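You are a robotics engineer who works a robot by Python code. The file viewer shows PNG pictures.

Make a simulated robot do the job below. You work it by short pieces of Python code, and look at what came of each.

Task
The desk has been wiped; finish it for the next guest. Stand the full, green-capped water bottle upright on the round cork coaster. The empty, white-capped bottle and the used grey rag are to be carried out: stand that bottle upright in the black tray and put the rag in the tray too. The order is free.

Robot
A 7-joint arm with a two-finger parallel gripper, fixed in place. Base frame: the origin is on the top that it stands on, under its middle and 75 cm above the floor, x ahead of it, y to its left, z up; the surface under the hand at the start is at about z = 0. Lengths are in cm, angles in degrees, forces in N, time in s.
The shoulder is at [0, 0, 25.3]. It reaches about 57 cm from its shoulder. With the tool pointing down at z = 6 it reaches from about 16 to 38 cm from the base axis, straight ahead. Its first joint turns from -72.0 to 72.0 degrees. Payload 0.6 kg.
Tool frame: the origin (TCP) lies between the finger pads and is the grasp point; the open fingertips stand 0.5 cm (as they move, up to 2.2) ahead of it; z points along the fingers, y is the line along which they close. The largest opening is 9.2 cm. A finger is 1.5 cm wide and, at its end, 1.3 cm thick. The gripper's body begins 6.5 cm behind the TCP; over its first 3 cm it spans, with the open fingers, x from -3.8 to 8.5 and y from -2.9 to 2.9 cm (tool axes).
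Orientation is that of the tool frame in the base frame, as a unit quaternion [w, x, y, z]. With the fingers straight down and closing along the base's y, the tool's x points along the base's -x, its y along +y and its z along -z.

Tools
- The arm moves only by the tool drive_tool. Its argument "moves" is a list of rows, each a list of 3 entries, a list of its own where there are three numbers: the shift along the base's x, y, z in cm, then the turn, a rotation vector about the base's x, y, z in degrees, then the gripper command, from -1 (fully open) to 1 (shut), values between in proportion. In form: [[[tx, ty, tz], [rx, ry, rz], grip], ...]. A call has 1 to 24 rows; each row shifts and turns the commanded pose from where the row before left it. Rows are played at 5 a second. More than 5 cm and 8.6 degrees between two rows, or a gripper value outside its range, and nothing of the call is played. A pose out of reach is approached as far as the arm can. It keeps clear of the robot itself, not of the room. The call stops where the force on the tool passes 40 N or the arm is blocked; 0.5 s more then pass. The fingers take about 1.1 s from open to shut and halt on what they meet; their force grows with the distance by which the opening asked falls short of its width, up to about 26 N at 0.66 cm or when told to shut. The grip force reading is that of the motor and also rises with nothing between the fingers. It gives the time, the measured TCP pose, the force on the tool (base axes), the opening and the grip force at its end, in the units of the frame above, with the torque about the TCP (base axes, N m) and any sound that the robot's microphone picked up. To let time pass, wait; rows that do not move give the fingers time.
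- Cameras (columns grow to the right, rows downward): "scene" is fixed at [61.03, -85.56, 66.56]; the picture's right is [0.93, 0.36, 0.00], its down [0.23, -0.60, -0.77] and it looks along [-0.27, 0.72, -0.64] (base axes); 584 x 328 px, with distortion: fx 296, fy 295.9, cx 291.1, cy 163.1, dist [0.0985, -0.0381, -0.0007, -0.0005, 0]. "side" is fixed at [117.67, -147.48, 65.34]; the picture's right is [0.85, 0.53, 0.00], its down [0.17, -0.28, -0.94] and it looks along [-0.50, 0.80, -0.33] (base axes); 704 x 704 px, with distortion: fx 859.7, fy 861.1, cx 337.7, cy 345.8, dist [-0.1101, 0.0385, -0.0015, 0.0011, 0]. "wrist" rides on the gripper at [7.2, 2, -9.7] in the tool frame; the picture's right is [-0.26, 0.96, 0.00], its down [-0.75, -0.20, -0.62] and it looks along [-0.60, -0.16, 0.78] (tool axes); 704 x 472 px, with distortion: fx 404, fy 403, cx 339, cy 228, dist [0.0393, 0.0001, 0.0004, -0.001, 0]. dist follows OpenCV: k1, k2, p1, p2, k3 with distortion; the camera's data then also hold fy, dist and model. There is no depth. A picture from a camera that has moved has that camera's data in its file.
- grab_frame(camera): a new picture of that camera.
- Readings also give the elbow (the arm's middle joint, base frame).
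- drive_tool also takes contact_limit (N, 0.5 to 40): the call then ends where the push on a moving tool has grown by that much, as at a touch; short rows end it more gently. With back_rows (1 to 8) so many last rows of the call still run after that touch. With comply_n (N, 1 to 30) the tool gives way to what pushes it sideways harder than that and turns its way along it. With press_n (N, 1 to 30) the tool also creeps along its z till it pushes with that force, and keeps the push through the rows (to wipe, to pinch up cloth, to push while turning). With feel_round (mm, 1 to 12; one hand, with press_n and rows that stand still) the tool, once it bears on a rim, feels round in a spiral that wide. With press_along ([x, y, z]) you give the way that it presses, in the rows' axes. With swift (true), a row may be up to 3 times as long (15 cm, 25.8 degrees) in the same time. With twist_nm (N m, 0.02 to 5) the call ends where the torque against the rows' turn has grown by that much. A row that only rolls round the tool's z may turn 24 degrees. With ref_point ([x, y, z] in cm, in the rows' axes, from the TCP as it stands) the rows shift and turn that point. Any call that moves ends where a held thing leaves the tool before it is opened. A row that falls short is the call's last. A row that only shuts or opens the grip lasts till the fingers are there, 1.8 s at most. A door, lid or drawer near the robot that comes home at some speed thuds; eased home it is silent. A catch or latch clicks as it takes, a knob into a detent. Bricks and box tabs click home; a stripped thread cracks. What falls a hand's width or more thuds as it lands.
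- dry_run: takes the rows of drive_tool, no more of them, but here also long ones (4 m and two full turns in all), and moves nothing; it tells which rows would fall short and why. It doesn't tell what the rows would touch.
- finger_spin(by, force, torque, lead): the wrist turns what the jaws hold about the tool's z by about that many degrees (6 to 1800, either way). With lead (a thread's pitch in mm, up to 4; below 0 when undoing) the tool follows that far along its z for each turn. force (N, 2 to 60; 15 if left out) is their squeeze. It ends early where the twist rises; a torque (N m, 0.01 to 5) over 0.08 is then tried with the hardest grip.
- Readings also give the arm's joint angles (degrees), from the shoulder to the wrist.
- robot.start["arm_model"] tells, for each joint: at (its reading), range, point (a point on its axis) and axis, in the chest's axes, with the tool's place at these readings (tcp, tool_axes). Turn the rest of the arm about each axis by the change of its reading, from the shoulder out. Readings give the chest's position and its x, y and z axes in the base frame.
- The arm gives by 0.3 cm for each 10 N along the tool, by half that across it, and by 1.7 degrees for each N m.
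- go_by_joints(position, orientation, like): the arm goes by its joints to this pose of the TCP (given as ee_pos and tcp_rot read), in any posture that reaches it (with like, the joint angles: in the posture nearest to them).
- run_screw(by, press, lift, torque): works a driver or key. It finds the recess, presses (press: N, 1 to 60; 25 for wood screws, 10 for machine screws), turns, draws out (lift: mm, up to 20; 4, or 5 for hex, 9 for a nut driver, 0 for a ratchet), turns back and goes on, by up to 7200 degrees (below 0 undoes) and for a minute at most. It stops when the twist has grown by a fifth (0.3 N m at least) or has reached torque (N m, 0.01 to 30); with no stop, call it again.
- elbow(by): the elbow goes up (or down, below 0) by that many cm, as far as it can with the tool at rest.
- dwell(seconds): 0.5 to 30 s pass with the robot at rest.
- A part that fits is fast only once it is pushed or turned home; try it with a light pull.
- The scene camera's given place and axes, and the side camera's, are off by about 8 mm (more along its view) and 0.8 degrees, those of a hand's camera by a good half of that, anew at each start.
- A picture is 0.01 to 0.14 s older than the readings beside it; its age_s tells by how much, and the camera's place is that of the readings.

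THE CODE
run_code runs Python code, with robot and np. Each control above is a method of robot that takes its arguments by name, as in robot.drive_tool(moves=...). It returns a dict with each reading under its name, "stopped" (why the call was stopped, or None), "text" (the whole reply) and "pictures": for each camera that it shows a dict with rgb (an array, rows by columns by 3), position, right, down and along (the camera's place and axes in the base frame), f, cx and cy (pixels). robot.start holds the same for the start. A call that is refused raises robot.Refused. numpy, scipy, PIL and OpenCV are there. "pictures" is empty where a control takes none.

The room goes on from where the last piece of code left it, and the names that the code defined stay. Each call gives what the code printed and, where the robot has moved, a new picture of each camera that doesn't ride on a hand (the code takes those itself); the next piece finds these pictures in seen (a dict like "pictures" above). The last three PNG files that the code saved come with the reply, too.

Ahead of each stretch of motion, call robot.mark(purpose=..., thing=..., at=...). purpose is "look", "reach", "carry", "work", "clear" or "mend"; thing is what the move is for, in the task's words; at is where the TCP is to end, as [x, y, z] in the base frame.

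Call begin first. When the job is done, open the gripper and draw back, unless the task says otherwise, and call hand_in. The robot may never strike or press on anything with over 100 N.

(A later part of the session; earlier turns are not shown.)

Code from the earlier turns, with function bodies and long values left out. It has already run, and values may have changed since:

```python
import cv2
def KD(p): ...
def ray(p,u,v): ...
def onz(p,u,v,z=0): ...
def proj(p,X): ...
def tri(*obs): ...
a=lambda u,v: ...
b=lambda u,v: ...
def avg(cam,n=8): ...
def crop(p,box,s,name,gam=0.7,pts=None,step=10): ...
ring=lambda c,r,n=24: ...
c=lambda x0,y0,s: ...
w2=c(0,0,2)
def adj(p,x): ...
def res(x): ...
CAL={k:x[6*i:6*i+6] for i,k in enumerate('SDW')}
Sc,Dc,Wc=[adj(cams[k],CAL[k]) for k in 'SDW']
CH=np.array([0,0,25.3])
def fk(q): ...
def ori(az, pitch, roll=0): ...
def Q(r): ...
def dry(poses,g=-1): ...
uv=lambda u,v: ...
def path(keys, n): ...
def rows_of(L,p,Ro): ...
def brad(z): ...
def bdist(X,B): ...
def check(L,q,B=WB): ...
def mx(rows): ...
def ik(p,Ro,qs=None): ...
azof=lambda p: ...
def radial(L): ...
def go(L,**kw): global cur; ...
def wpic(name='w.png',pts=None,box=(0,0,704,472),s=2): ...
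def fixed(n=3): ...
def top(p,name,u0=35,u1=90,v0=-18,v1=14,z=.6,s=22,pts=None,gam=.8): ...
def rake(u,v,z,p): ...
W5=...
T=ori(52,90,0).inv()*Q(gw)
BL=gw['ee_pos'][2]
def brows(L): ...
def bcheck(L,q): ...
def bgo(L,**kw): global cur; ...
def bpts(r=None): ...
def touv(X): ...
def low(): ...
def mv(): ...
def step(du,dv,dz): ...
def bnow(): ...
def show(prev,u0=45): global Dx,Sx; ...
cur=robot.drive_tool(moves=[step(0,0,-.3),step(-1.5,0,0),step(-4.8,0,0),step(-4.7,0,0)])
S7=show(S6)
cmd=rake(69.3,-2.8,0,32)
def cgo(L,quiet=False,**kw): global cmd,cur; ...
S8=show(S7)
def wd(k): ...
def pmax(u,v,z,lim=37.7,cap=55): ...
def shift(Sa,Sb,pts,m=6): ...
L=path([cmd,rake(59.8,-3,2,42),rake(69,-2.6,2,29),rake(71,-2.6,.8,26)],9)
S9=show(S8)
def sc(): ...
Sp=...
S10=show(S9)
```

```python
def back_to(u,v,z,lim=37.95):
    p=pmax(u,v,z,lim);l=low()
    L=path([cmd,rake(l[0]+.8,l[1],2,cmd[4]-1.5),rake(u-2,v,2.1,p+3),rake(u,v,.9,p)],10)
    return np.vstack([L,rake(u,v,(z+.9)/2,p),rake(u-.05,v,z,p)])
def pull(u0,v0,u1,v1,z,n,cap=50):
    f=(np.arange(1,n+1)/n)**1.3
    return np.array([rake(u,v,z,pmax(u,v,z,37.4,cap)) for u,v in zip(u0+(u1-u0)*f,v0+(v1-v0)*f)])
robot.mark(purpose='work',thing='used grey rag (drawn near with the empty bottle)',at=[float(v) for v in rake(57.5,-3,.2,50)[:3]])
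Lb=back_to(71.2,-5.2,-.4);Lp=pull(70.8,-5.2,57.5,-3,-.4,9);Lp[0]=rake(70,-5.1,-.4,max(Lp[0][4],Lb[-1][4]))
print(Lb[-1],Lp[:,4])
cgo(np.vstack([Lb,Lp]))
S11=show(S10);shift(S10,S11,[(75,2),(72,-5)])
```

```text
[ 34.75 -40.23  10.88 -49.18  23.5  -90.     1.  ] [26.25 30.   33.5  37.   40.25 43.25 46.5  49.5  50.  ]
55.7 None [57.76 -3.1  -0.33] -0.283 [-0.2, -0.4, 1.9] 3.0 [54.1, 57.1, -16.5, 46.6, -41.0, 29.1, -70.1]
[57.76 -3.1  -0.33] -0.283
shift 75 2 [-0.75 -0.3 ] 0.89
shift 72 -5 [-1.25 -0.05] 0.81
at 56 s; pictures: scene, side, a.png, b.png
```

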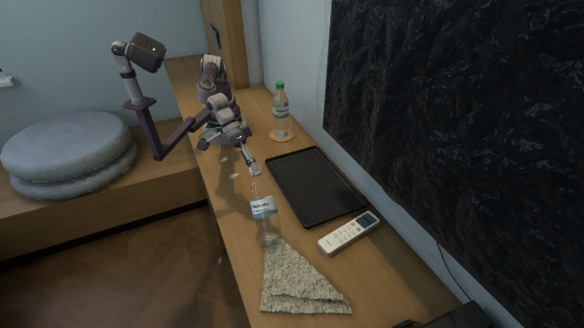

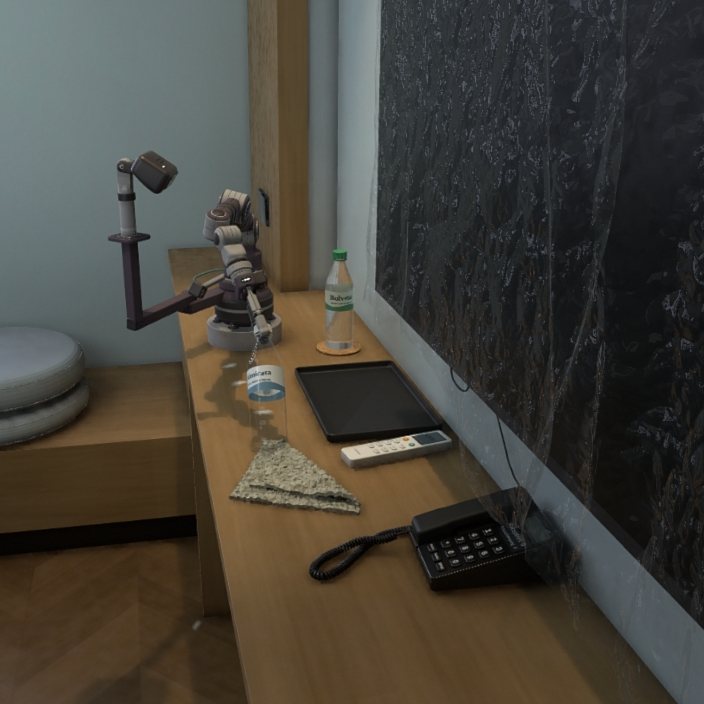

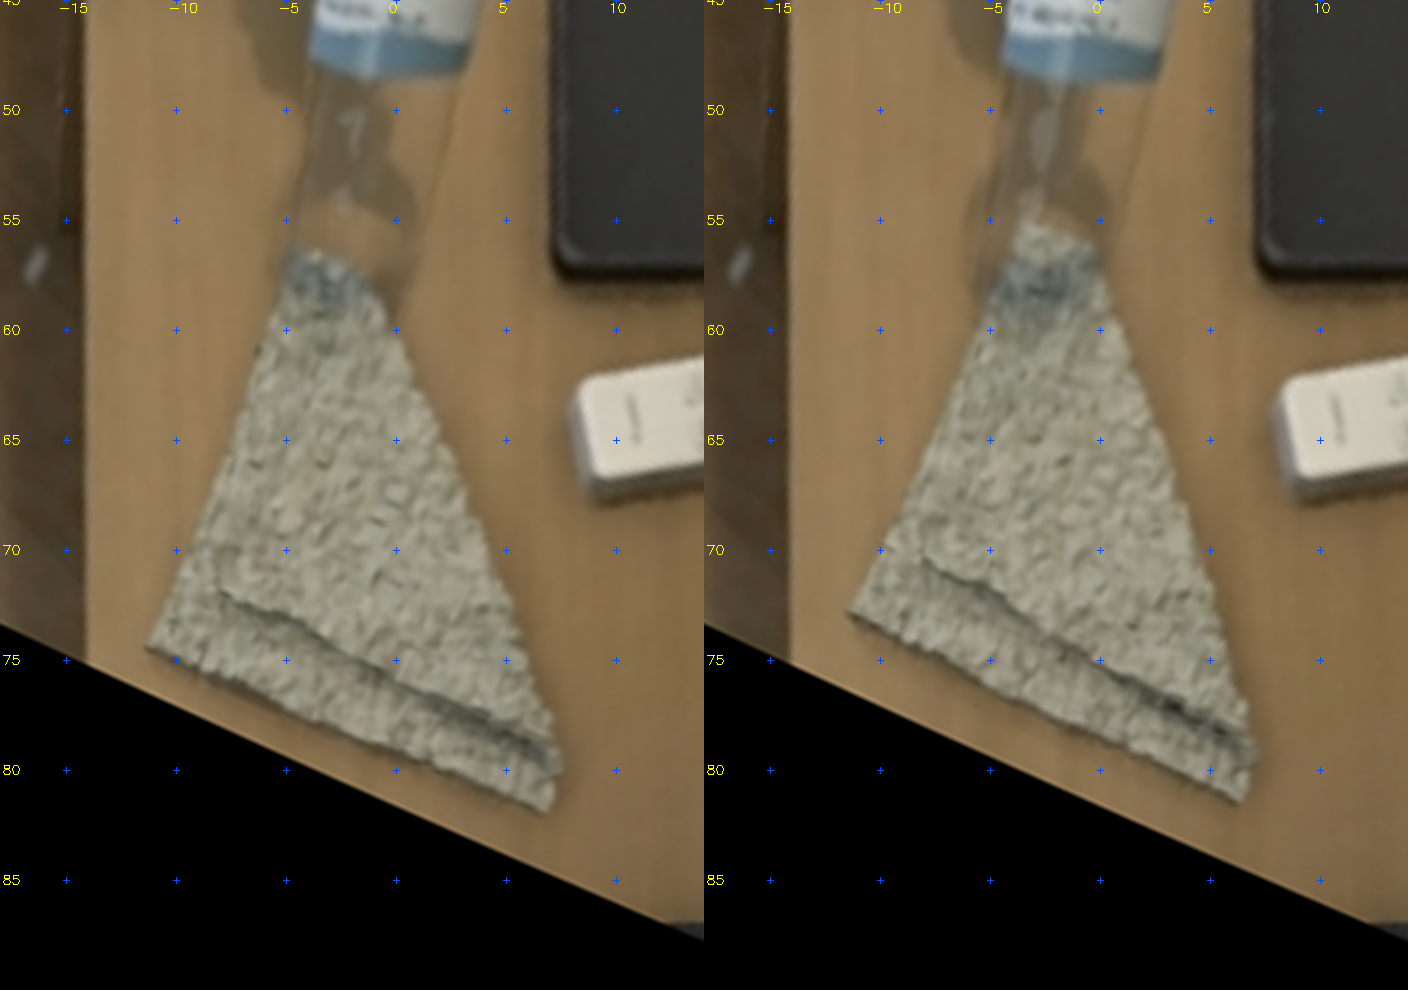

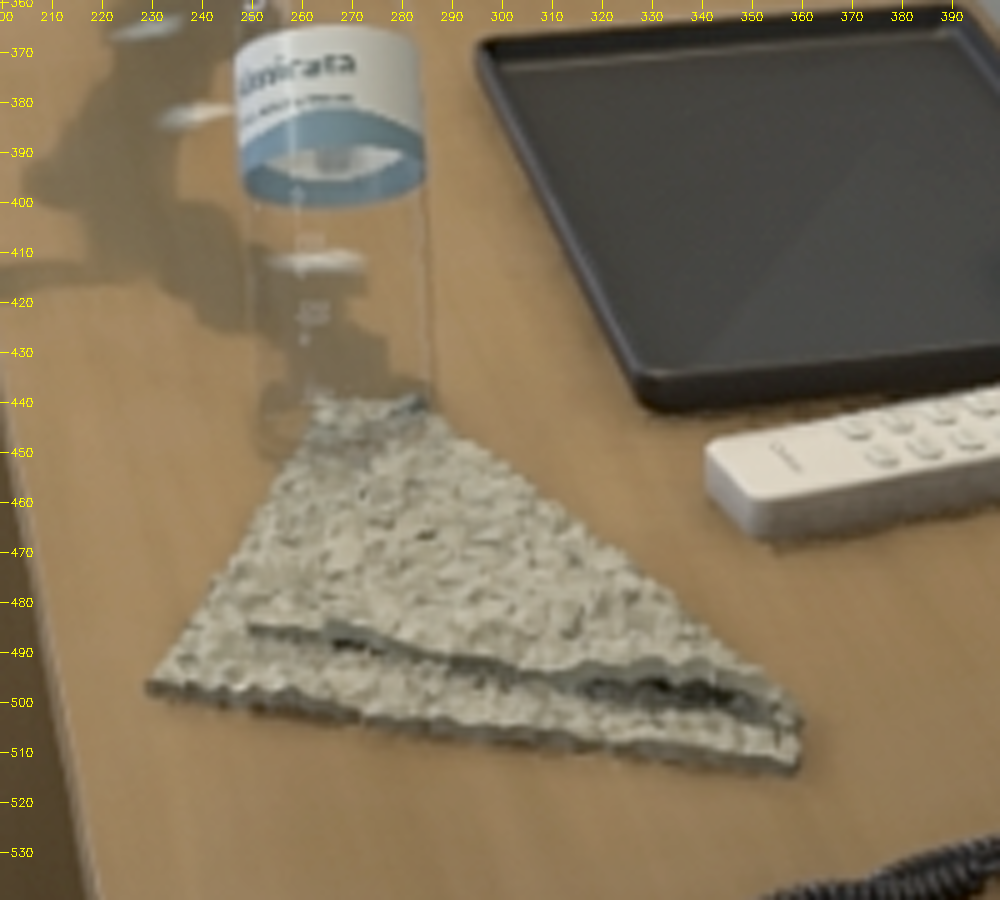

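```python
robot.mark(purpose='work',thing='used grey rag (drawn near with the empty bottle)',at=[float(v) for v in rake(55,-3,.2,50)[:3]])
print(pmax(72.1,-6.3,-.4,38.2),wd(rake(72.1,-6.3,-.4,19)))
Lb=back_to(72.1,-6.3,-.45,38.2)
Lp=np.array([rake(u,v,-.45,p) for u,v,p in [(71.4,-6.2,22.5),(70.5,-6.05,26),(69.5,-5.9,29),(68.5,-5.75,31.5),(67.5,-5.6,34)]])
cgo(np.vstack([Lb,Lp]))
S12=show(S11);shift(S11,S12,[(75,2),(73,-5)])
W7=wpic(box=(200,0,500,300))
```

```text
18.75 38.21054197197805
60.0 None [67.74 -5.52 -0.3 ] -0.396 [0.0, -0.4, 2.4] 3.0 [65.4, 77.0, 25.9, 34.8, -7.5, 20.4, -113.7]
[67.74 -5.52 -0.3 ] -0.396
shift 75 2 [-1.1  0.7] 0.56
shift 73 -5 [-3.9  0.4] 0.52
at 60 s; pictures: scene, side, a.png, b.png, w.png
```

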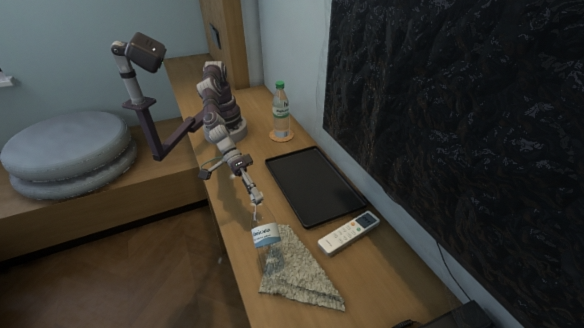

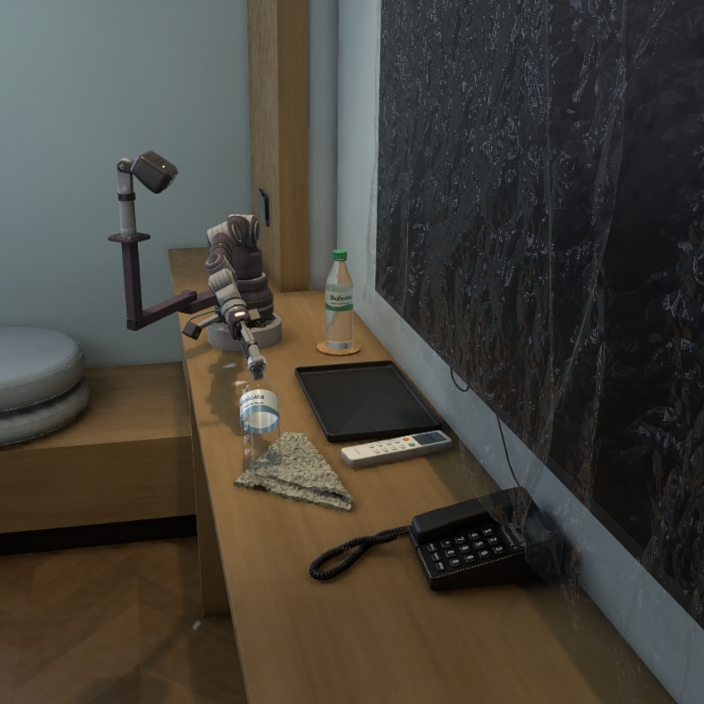

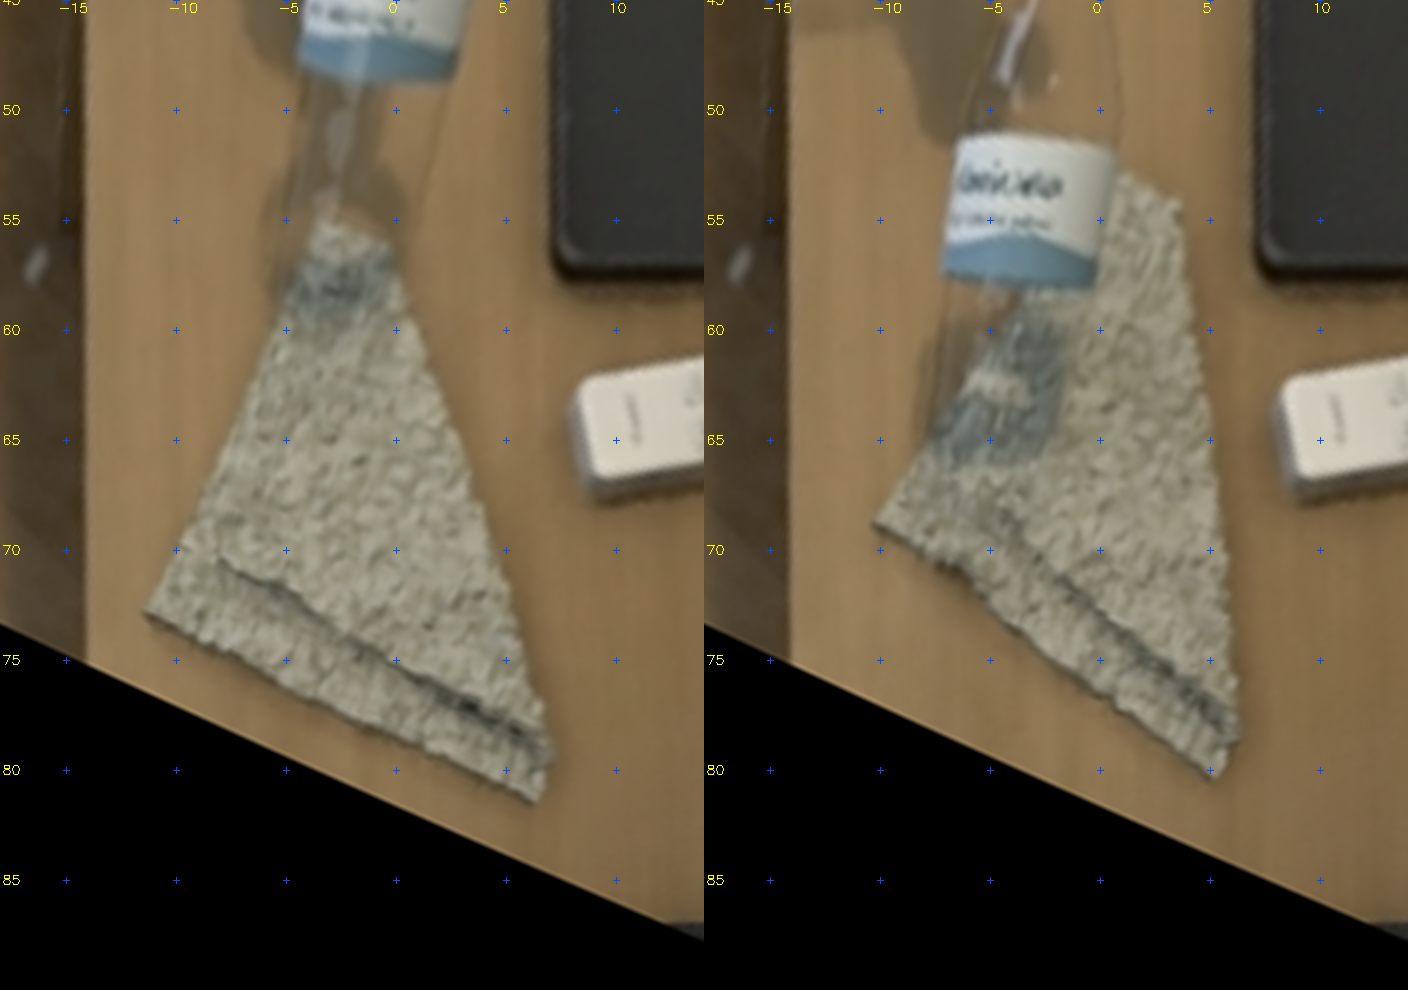

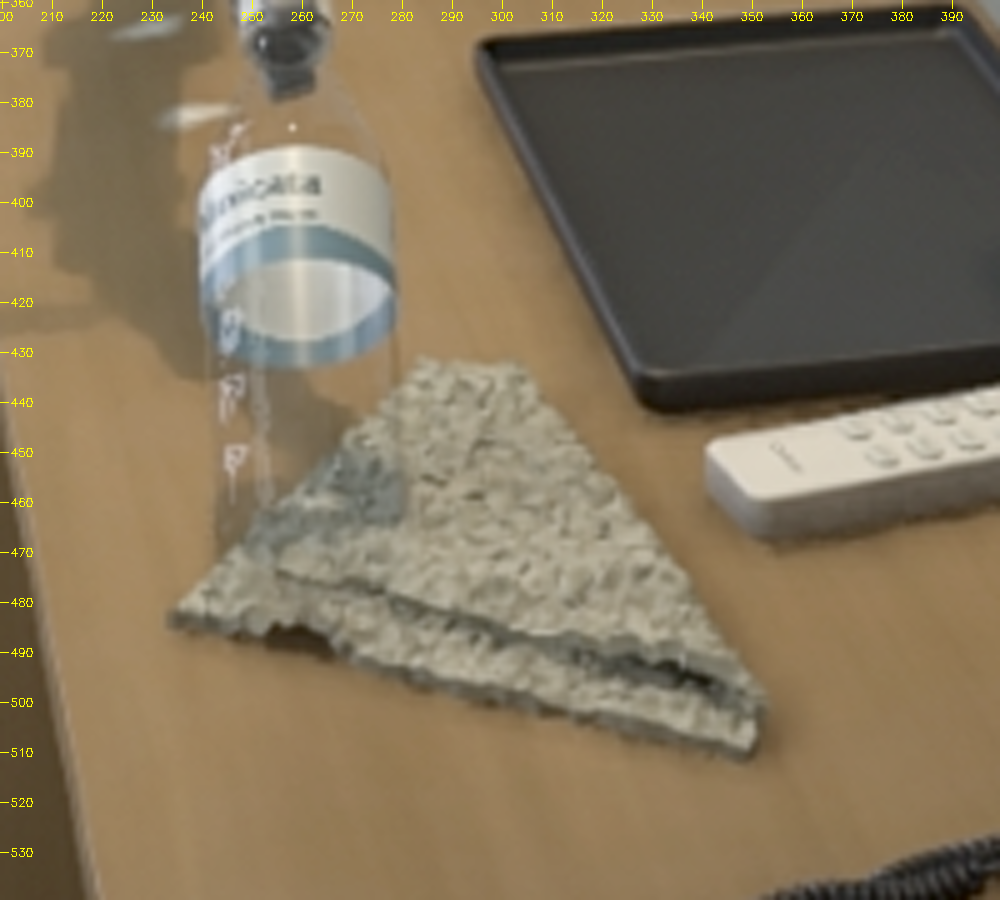

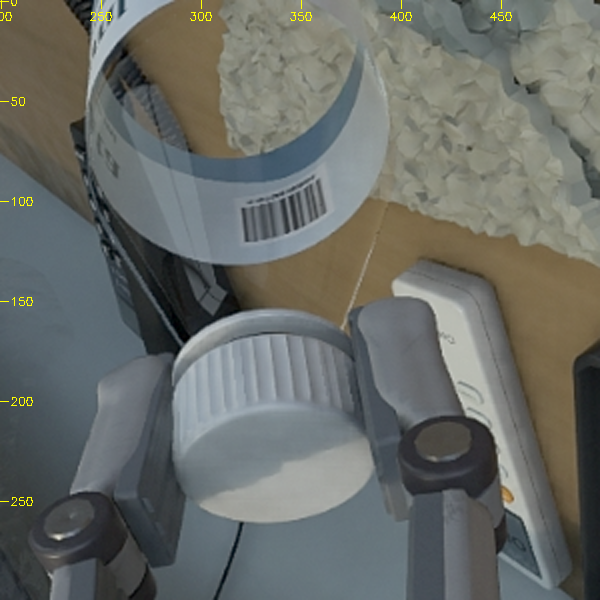

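```python
robot.mark(purpose='work',thing='used grey rag (drawn near with the empty bottle)',at=[float(v) for v in rake(50,-3,.2,55)[:3]])
u,v=72.35,-1.7;p=pmax(u,v,-.45,38.2);print(p)
Lb=path([cmd,rake(68.3,-5.3,1.7,32.5),rake(71.5,-2.2,1.9,p+3),rake(u,v,.9,p)],7)
Lb=np.vstack([Lb,rake(u,v,.2,p),rake(u-.05,v,-.45,p)])
Lp=np.array([rake(u,v,-.45,p) for u,v,p in [(71.6,-1.6,22.5),(70.7,-1.55,26),(69.6,-1.5,29),(68.4,-1.5,32),(67.2,-1.5,35),(66,-1.5,37.5)]])
cgo(np.vstack([Lb,Lp]))
S13=show(S12,40)
```

```text
18.75
63.5 None [66.32 -1.43 -0.2 ] -0.346 [1.0, -0.3, 0.8] 3.0 [63.9, 73.0, 32.2, 38.6, -0.6, 24.2, -118.2]
[66.32 -1.43 -0.2 ] -0.346
at 64 s; pictures: scene, side, a.png, b.png
```

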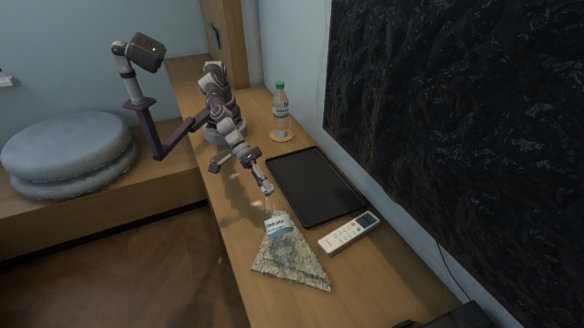

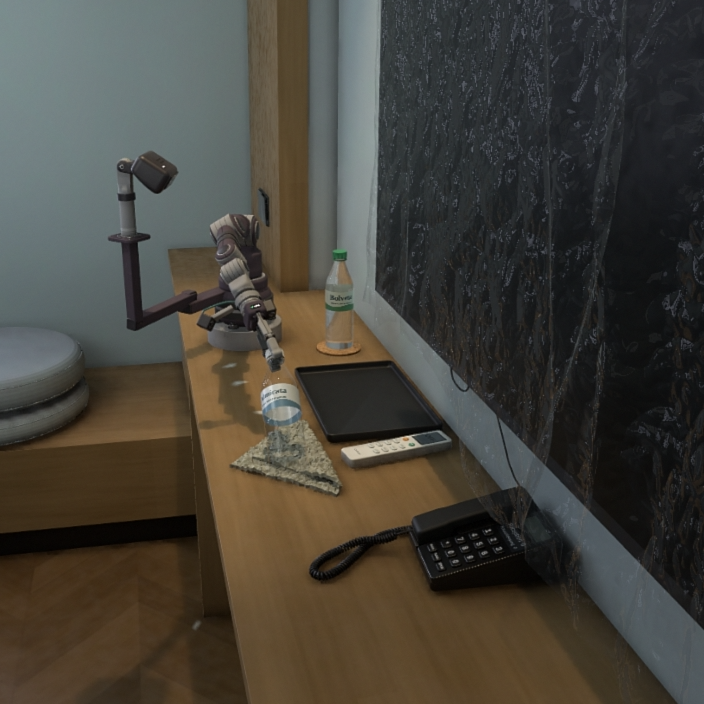

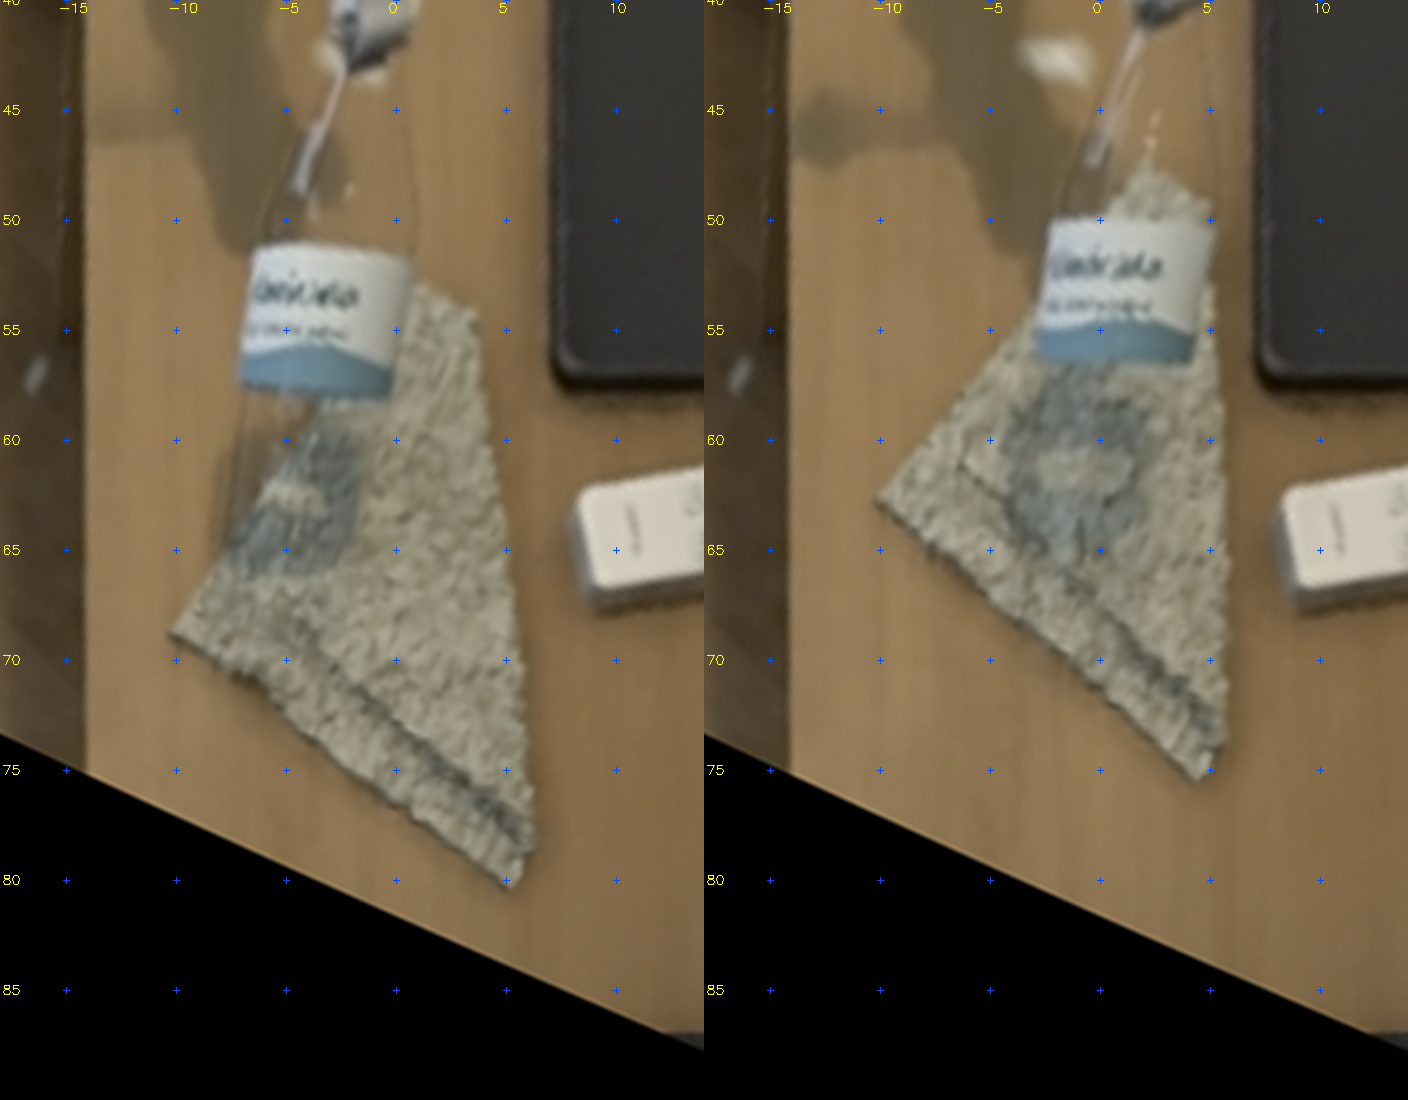

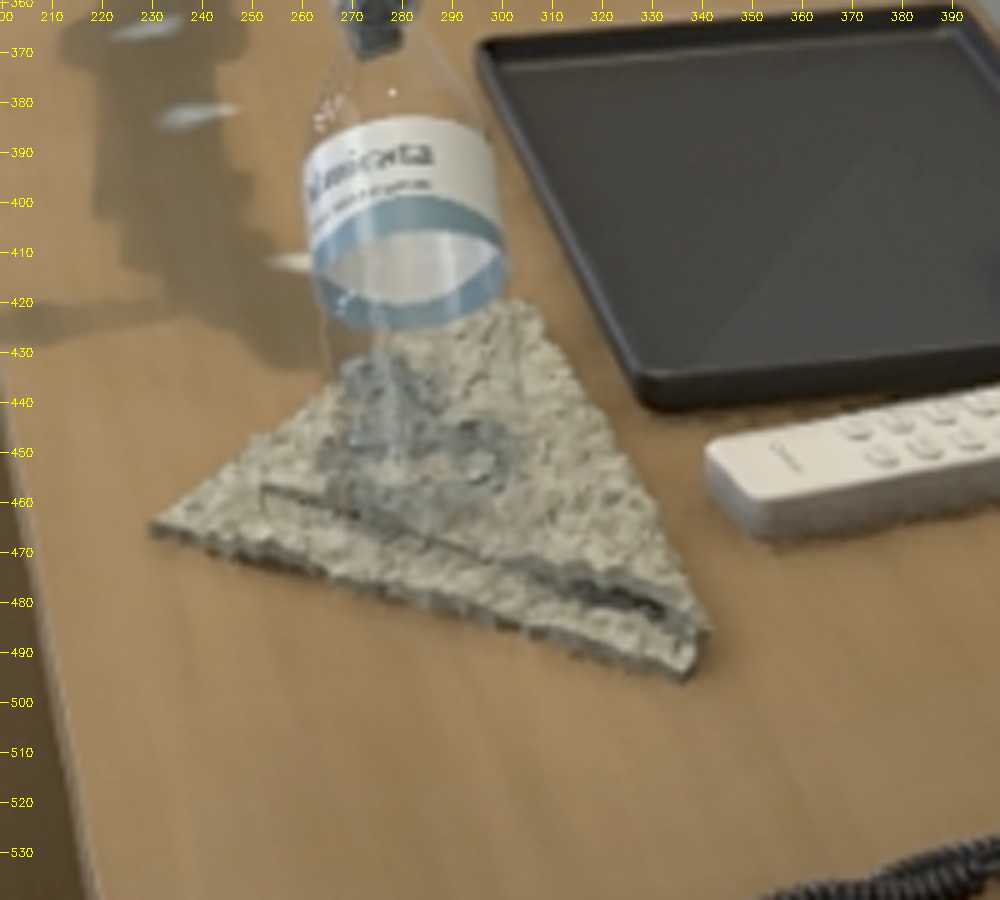

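```python
robot.mark(purpose='work',thing='used grey rag (drawn near with the empty bottle)',at=[float(v) for v in rake(44,-2,.2,58)[:3]])
us=np.linspace(66,55,9)[1:]
cgo([rake(u,-1.5,-.45,min(pmax(u,-1.5,-.45,37.3),52)) for u in us])
S14=show(S13,35)
```

```text
65.8 None [55.41 -1.41 -0.25] -0.495 [0.5, -0.4, 2.6] 3.0 [70.9, 49.6, 31.2, 64.6, 2.0, 34.2, -107.8]
[55.41 -1.41 -0.25] -0.495
at 66 s; pictures: scene, side, a.png, b.png
```

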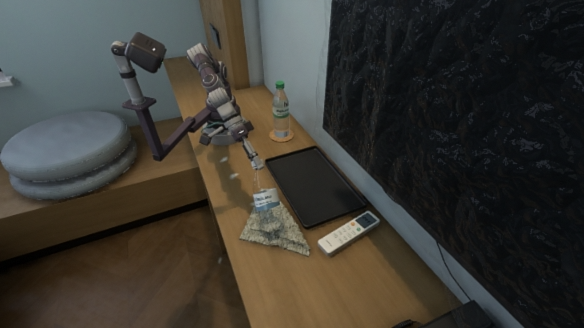

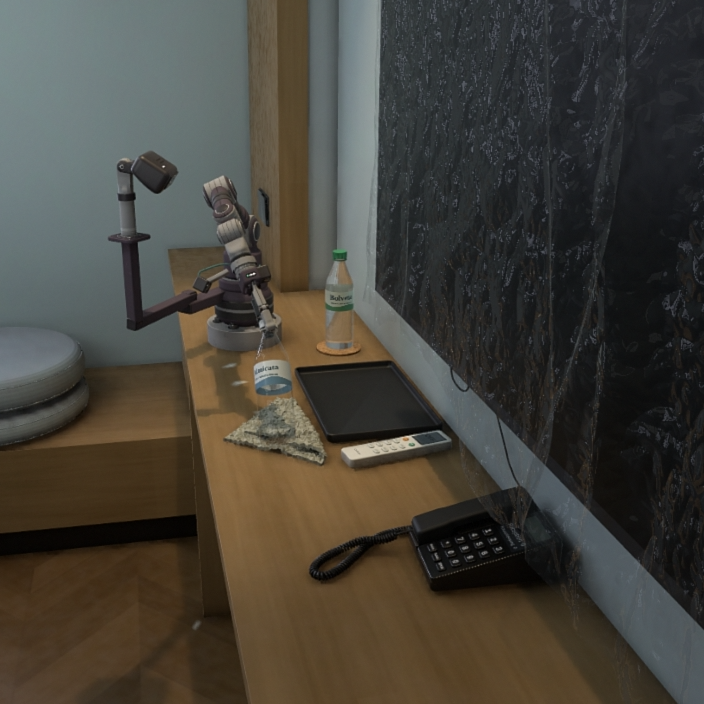

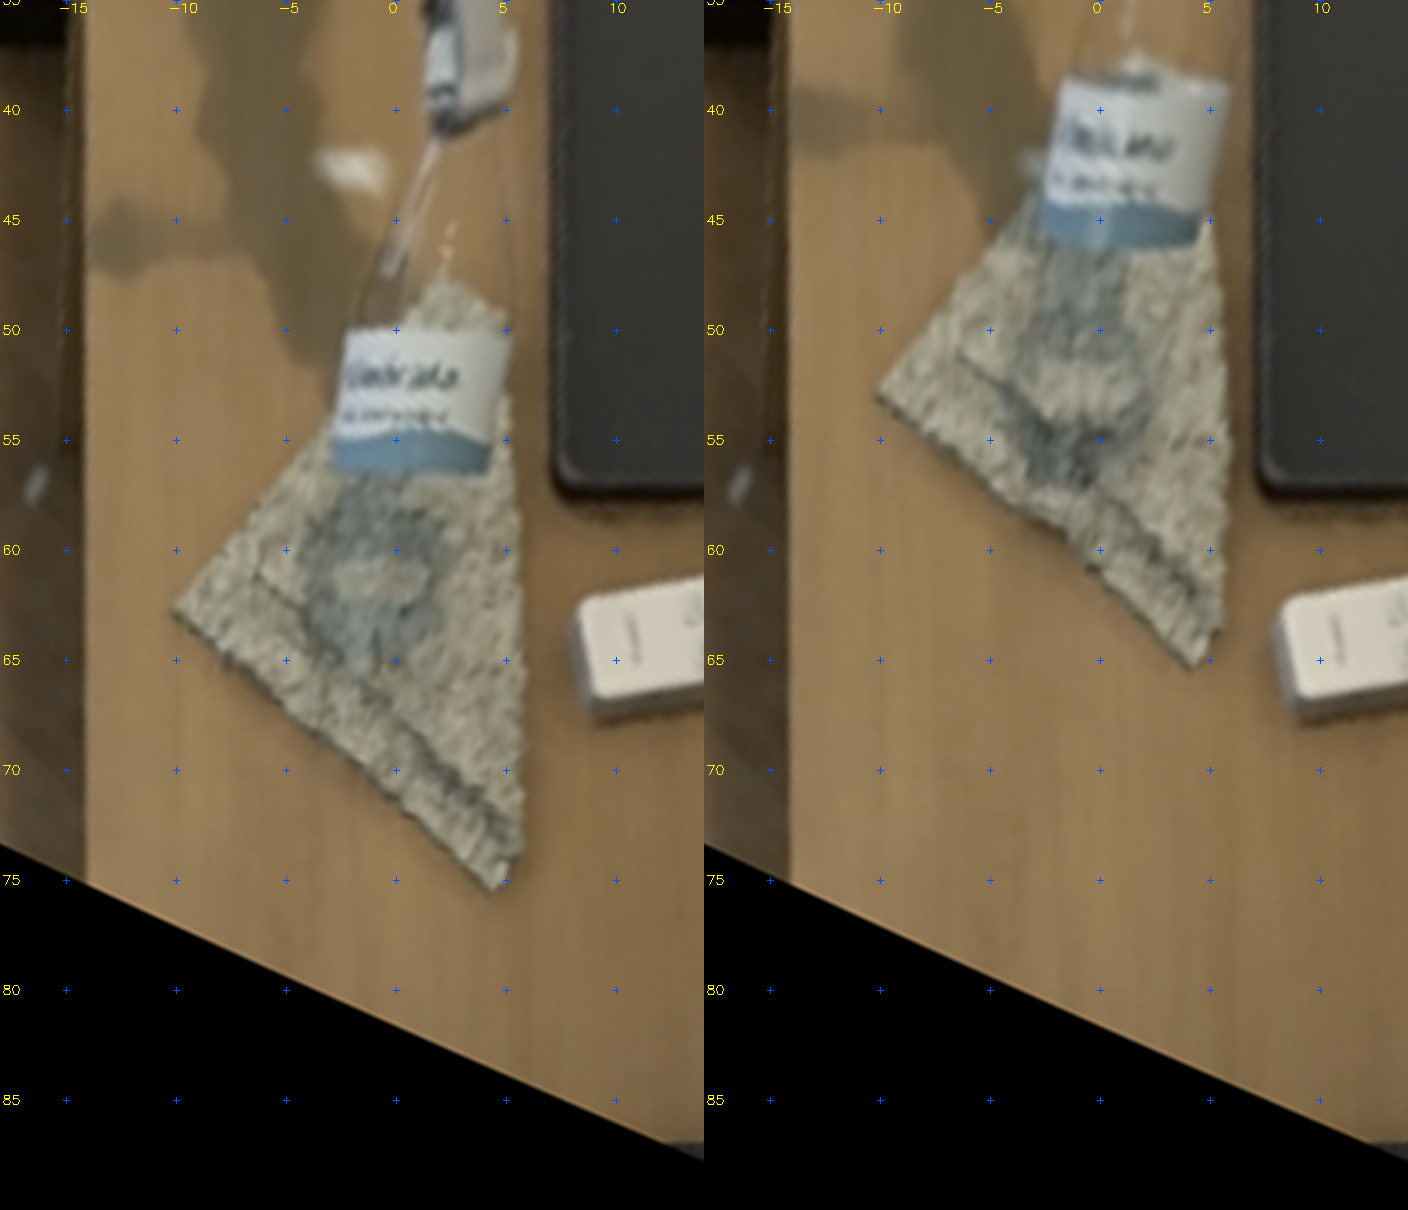

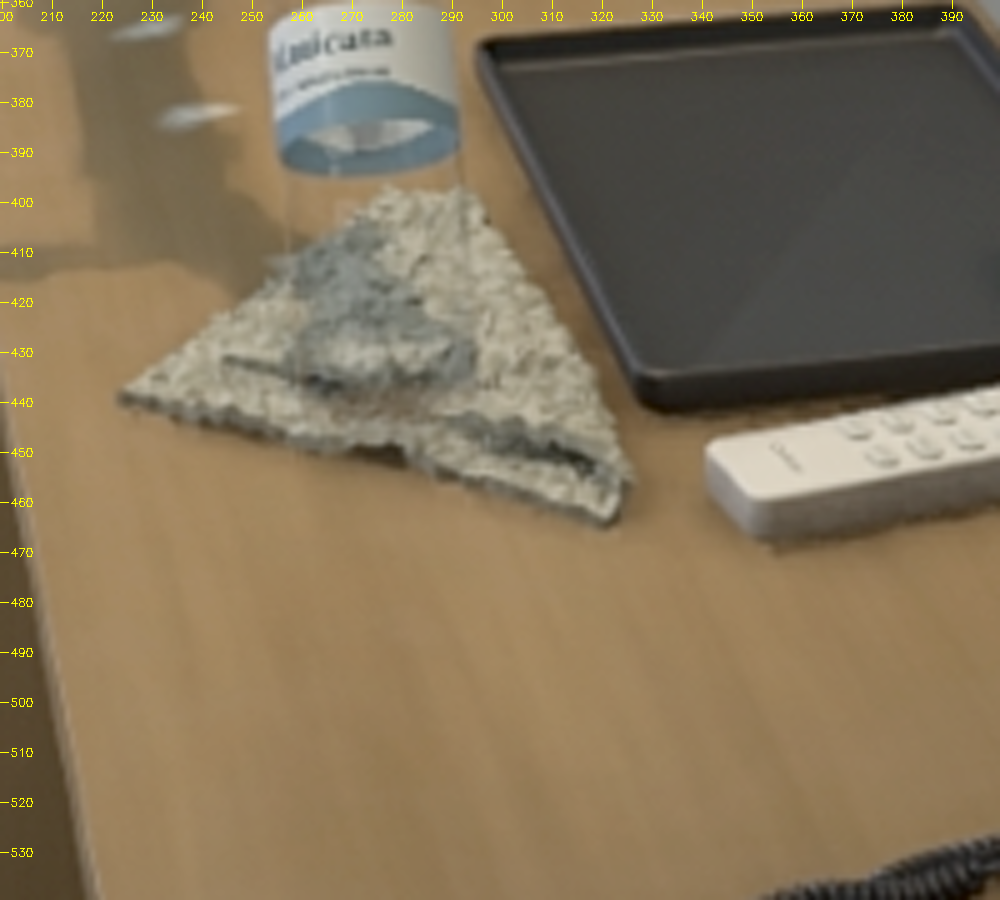

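```python
robot.mark(purpose='work',thing='used grey rag (drawn near with the empty bottle)',at=[float(v) for v in rake(41,-1.6,0,60)[:3]])
cgo([rake(u,-1.55,-.35,p) for u,p in zip(np.linspace(55,41,11)[1:],np.linspace(52,60,11)[1:])])
S15,D15=fixed()
top(S15,'a.png',18,62,-16,32)
pts=bpts()
crop(D15,(200,280,400,470),5,'b.png',pts=proj(D15,pts))
W8=wpic(box=(200,0,500,300),s=3,pts=pts)
```

```text
68.4 None [41.51 -1.58 -0.05] -0.502 [0.6, -1.4, 3.3] 3.0 [65.9, 16.6, 3.7, 105.8, -24.5, 29.3, -92.1]
at 68 s; pictures: scene, side, a.png, b.png, w.png
```

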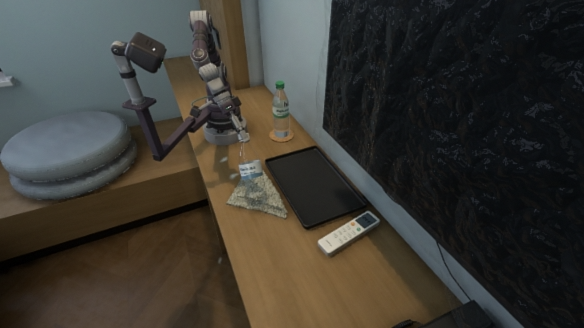

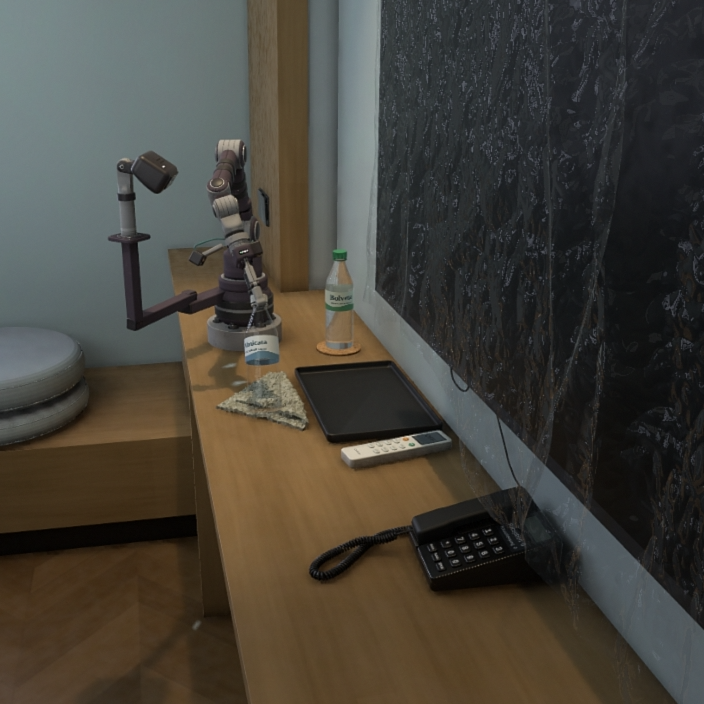

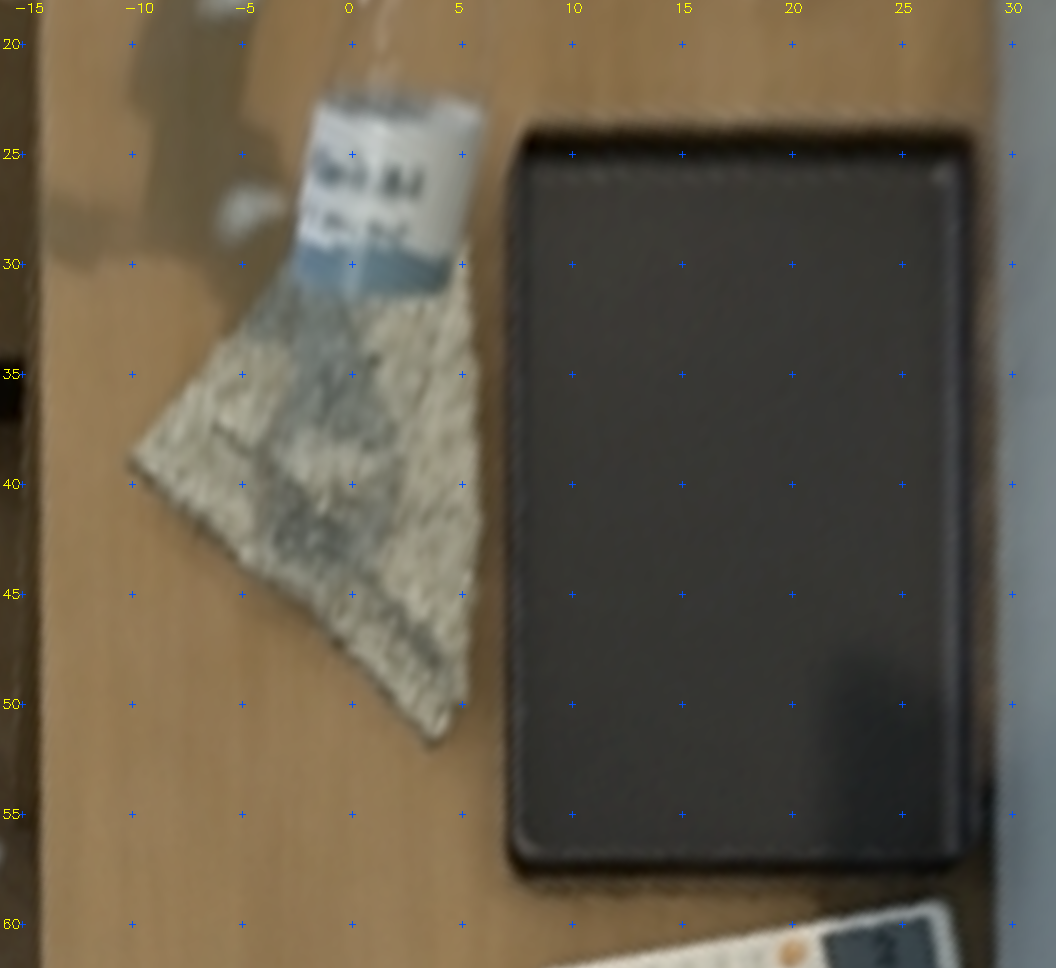

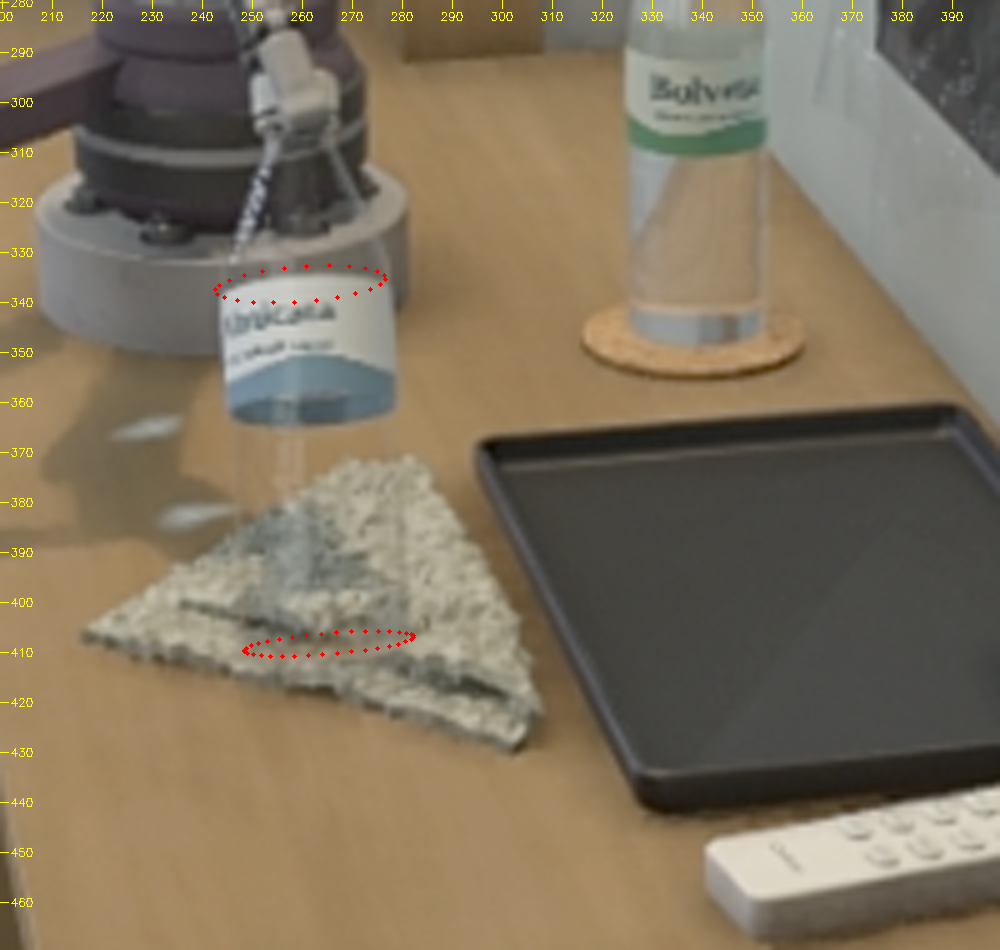

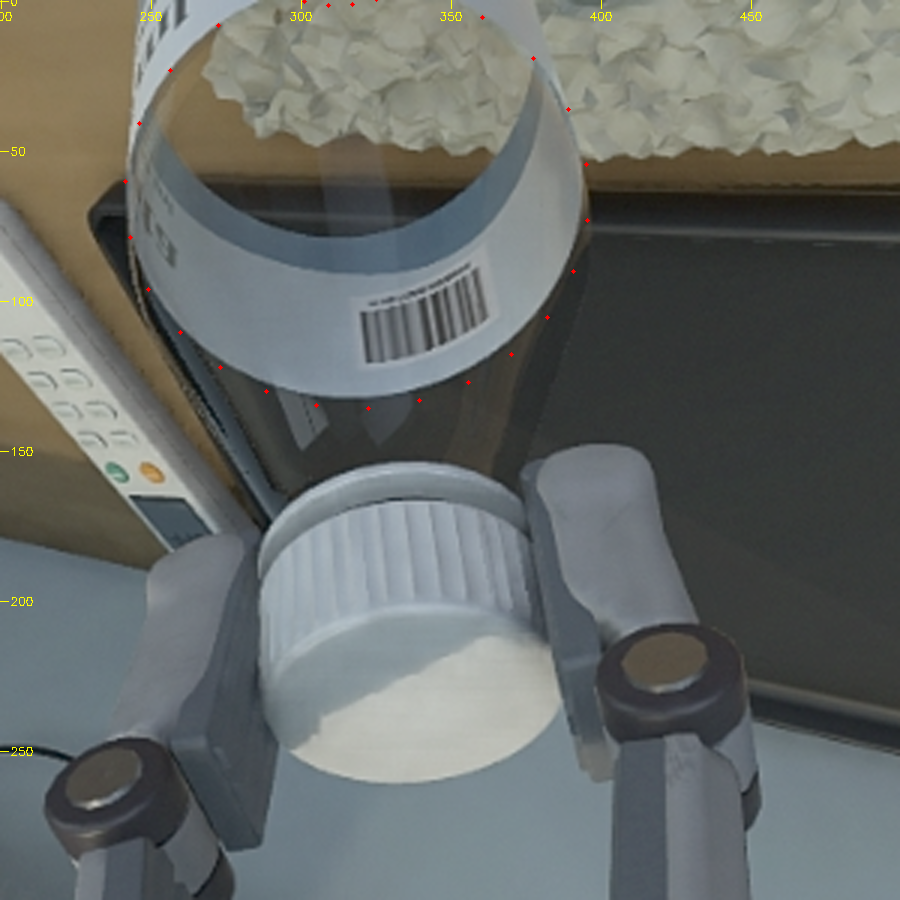

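```python
print('tray floor',[touv(onz(Wc,*w2(*q),.35)) for q in [(527,143),(680,228),(836,316),(760,413),(598,612)]])
TB=uv(29.7,22.3)
robot.mark(purpose='carry',thing='empty, white-capped bottle',at=[float(TB[0]),float(TB[1]),21.5])
k1=rake(41,-1.2,2.8,61.5);k2=rake(34,11,3.3,77)
L=path([cmd,k1,k2,[*TB,BL+2.3,azof(TB),90,azof(TB)-30,1]],17)
q=bcheck(L,np.array(cur['joint angles']));print(mx(rows_of(L,cmd[:3],ori(*cmd[3:6]))))
print(robot.dry_run(moves=rows_of(L,cmd[:3],ori(*cmd[3:6])))['text'])
```

```text
tray floor [array([25.53,  8.03,  0.35]), array([25.59, 16.91,  0.35]), array([25.79, 27.46,  0.35]), array([33.81, 27.44,  0.35]), array([56.33, 26.95,  0.35])]
[ 22.6 -24.4  20.2 -47.1  60.2 -90. ] [ 66.  17.   4. 103. -25.  32. -91.] 0.0 low 0.3 cam-head 17.1
[ 22.8 -24.5  22.  -46.9  60.8 -90. ] [ 66.  16.   5.  98. -27.  38. -87.] 0.01 low 2.0 cam-head 15.5
[ 23.3 -24.4  23.1 -46.3  62.1 -90. ] [ 66.  17.   6.  93. -28.  44. -85.] 0.01 low 2.9 cam-head 14.6
[ 24.3 -23.6  23.6 -44.2  64.4 -90. ] [ 65.  19.   7.  88. -28.  49. -82.] 0.01 low 3.2 cam-head 14.6
[ 25.6 -22.   24.1 -40.7  67.2 -90. ] [ 63.  21.  10.  82. -29.  55. -80.] 0.0 low 3.3 cam-head 15.4
[ 27.1 -20.1  24.4 -36.5  70.4 -90. ] [ 60.  24.  13.  76. -29.  61. -77.] 0.0 low 3.4 cam-head 16.7
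[ 28.6 -17.9  24.5 -32.1  73.4 -90. ] [ 56.  27.  16.  70. -28.  68. -75.] 0.0 low 3.4 cam-head 18.5
[ 29.9 -16.   24.6 -28.2  76.2 -90. ] [ 52.  31.  19.  64. -26.  74. -74.] 0.0 low 3.3 cam-head 20.4
[ 31.  -14.5  24.6 -25.1  78.4 -89.4] [ 48.  35.  20.  58. -24.  79. -74.] 0.0 low 3.3 cam-head 22.1
[ 32.  -13.   24.6 -22.2  80.5 -86.3] [ 44.  38.  21.  53. -22.  82. -72.] 0.0 low 3.2 cam-head 23.7
[ 33.  -11.5  24.5 -19.4  82.6 -80.8] [ 40.  40.  22.  49. -18.  84. -69.] 0.01 low 3.1 cam-head 25.1
[ 33.9 -10.1  24.4 -16.6  84.5 -73.4] [ 35.  42.  21.  46. -14.  85. -64.] 0.01 low 3.0 cam-head 26.5
[ 34.8  -8.7  24.2 -14.   86.2 -64.5] [ 31.  43.  20.  44.  -9.  85. -59.] 0.01 low 2.9 cam-head 28.0
[ 35.6  -7.3  24.  -11.6  87.8 -54.7] [ 26.  43.  18.  43.  -4.  85. -53.] 0.01 low 2.7 cam-head 29.6
[ 36.2  -6.2  23.7  -9.7  89.  -46.1] [ 22.  44.  16.  42.   0.  84. -48.] 0.01 low 2.5 cam-head 31.2
[ 36.6  -5.5  23.5  -8.5  89.8 -40.2] [ 19.  44.  15.  41.   3.  84. -44.] 0.0 low 2.4 cam-head 32.3
[ 36.8  -5.2  23.5  -8.1  90.  -38.1] [ 18.  44.  14.  41.   4.  84. -43.] 0.0 low 2.3 cam-head 32.7
(np.float64(2.575338233546961), np.float64(7.500757836519508))
every row is in reach
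at 68 s; pictures: scene, side
```

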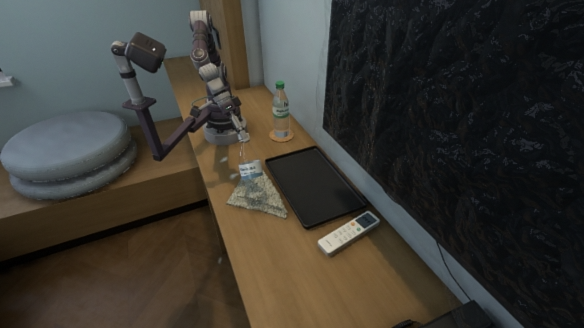

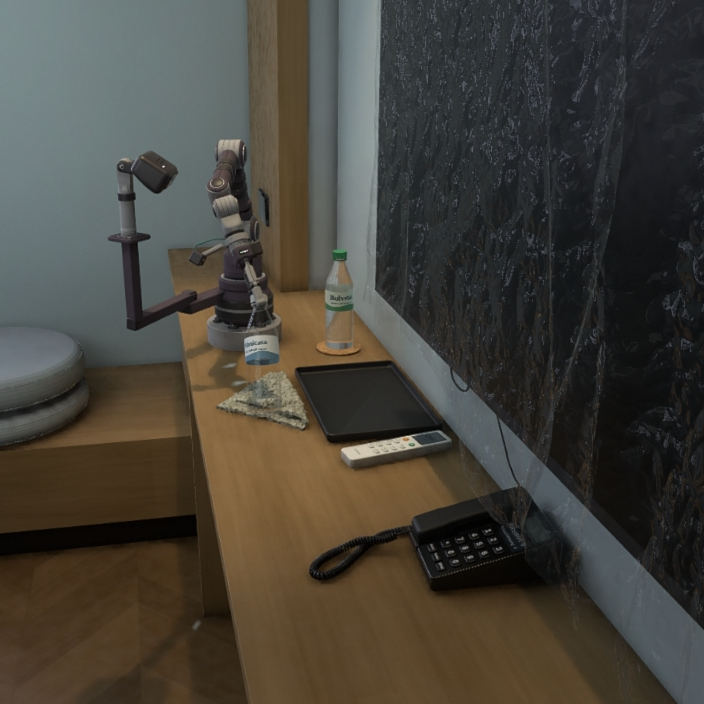

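```python
TB=uv(30.2,22.3)
robot.mark(purpose='carry',thing='empty, white-capped bottle',at=[float(TB[0]),float(TB[1]),21.5])
L=path([cmd,k1,k2,[*TB,BL+2.3,azof(TB),90,azof(TB)-35,1]],16)
yaw0=cmd[3]-cmd[5]
k1[5]=k1[3]-yaw0;k2[5]=k2[3]-39
L=path([cmd,k1,k2,[*TB,BL+2.3,azof(TB),90,azof(TB)-35,1]],16)
print((L[:,3]-L[:,5]).round())
cgo(L)
S16,D16=fixed()
pts=bpts()
crop(D16,(290,240,420,400),6,'b.png',pts=proj(D16,pts))
crop(S16,(260,70,350,180),8,'a.png',pts=proj(S16,pts))
W9=wpic(pts=pts)
def tm(A,B,box,m=20):
    x0,y0,x1,y1=box;ga,gb=[cv2.resize(cv2.cvtColor(i['rgb'],cv2.COLOR_RGB2GRAY).astype(np.float32),None,fx=4,fy=4,interpolation=cv2.INTER_CUBIC) for i in (A,B)]
    r=cv2.matchTemplate(gb[4*(y0-m):4*(y1+m),4*(x0-m):4*(x1+m)],ga[4*y0:4*y1,4*x0:4*x1],cv2.TM_CCOEFF_NORMED);return np.array(np.unravel_index(r.argmax(),r.shape))[::-1]/4-m,r.max()
print('barcode',tm(W5,W9,(322,92,372,126)),'cap',tm(W5,W9,(305,150,365,180)))
```

```text
[43. 43. 43. 43. 42. 41. 40. 40. 39. 38. 38. 37. 36. 36. 35. 35.]
72.1 None [29.24 19.59  2.3 ] -0.028 [0.1, 0.4, -0.7] 3.0 [19.7, 49.7, 14.2, 32.0, -9.8, 88.5, -36.9]
barcode (array([-4.75, -4.5 ]), np.float32(0.92675704)) cap (array([ 0.  , -2.25]), np.float32(0.920882))
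at 72 s; pictures: scene, side, b.png, a.png, w.png
```

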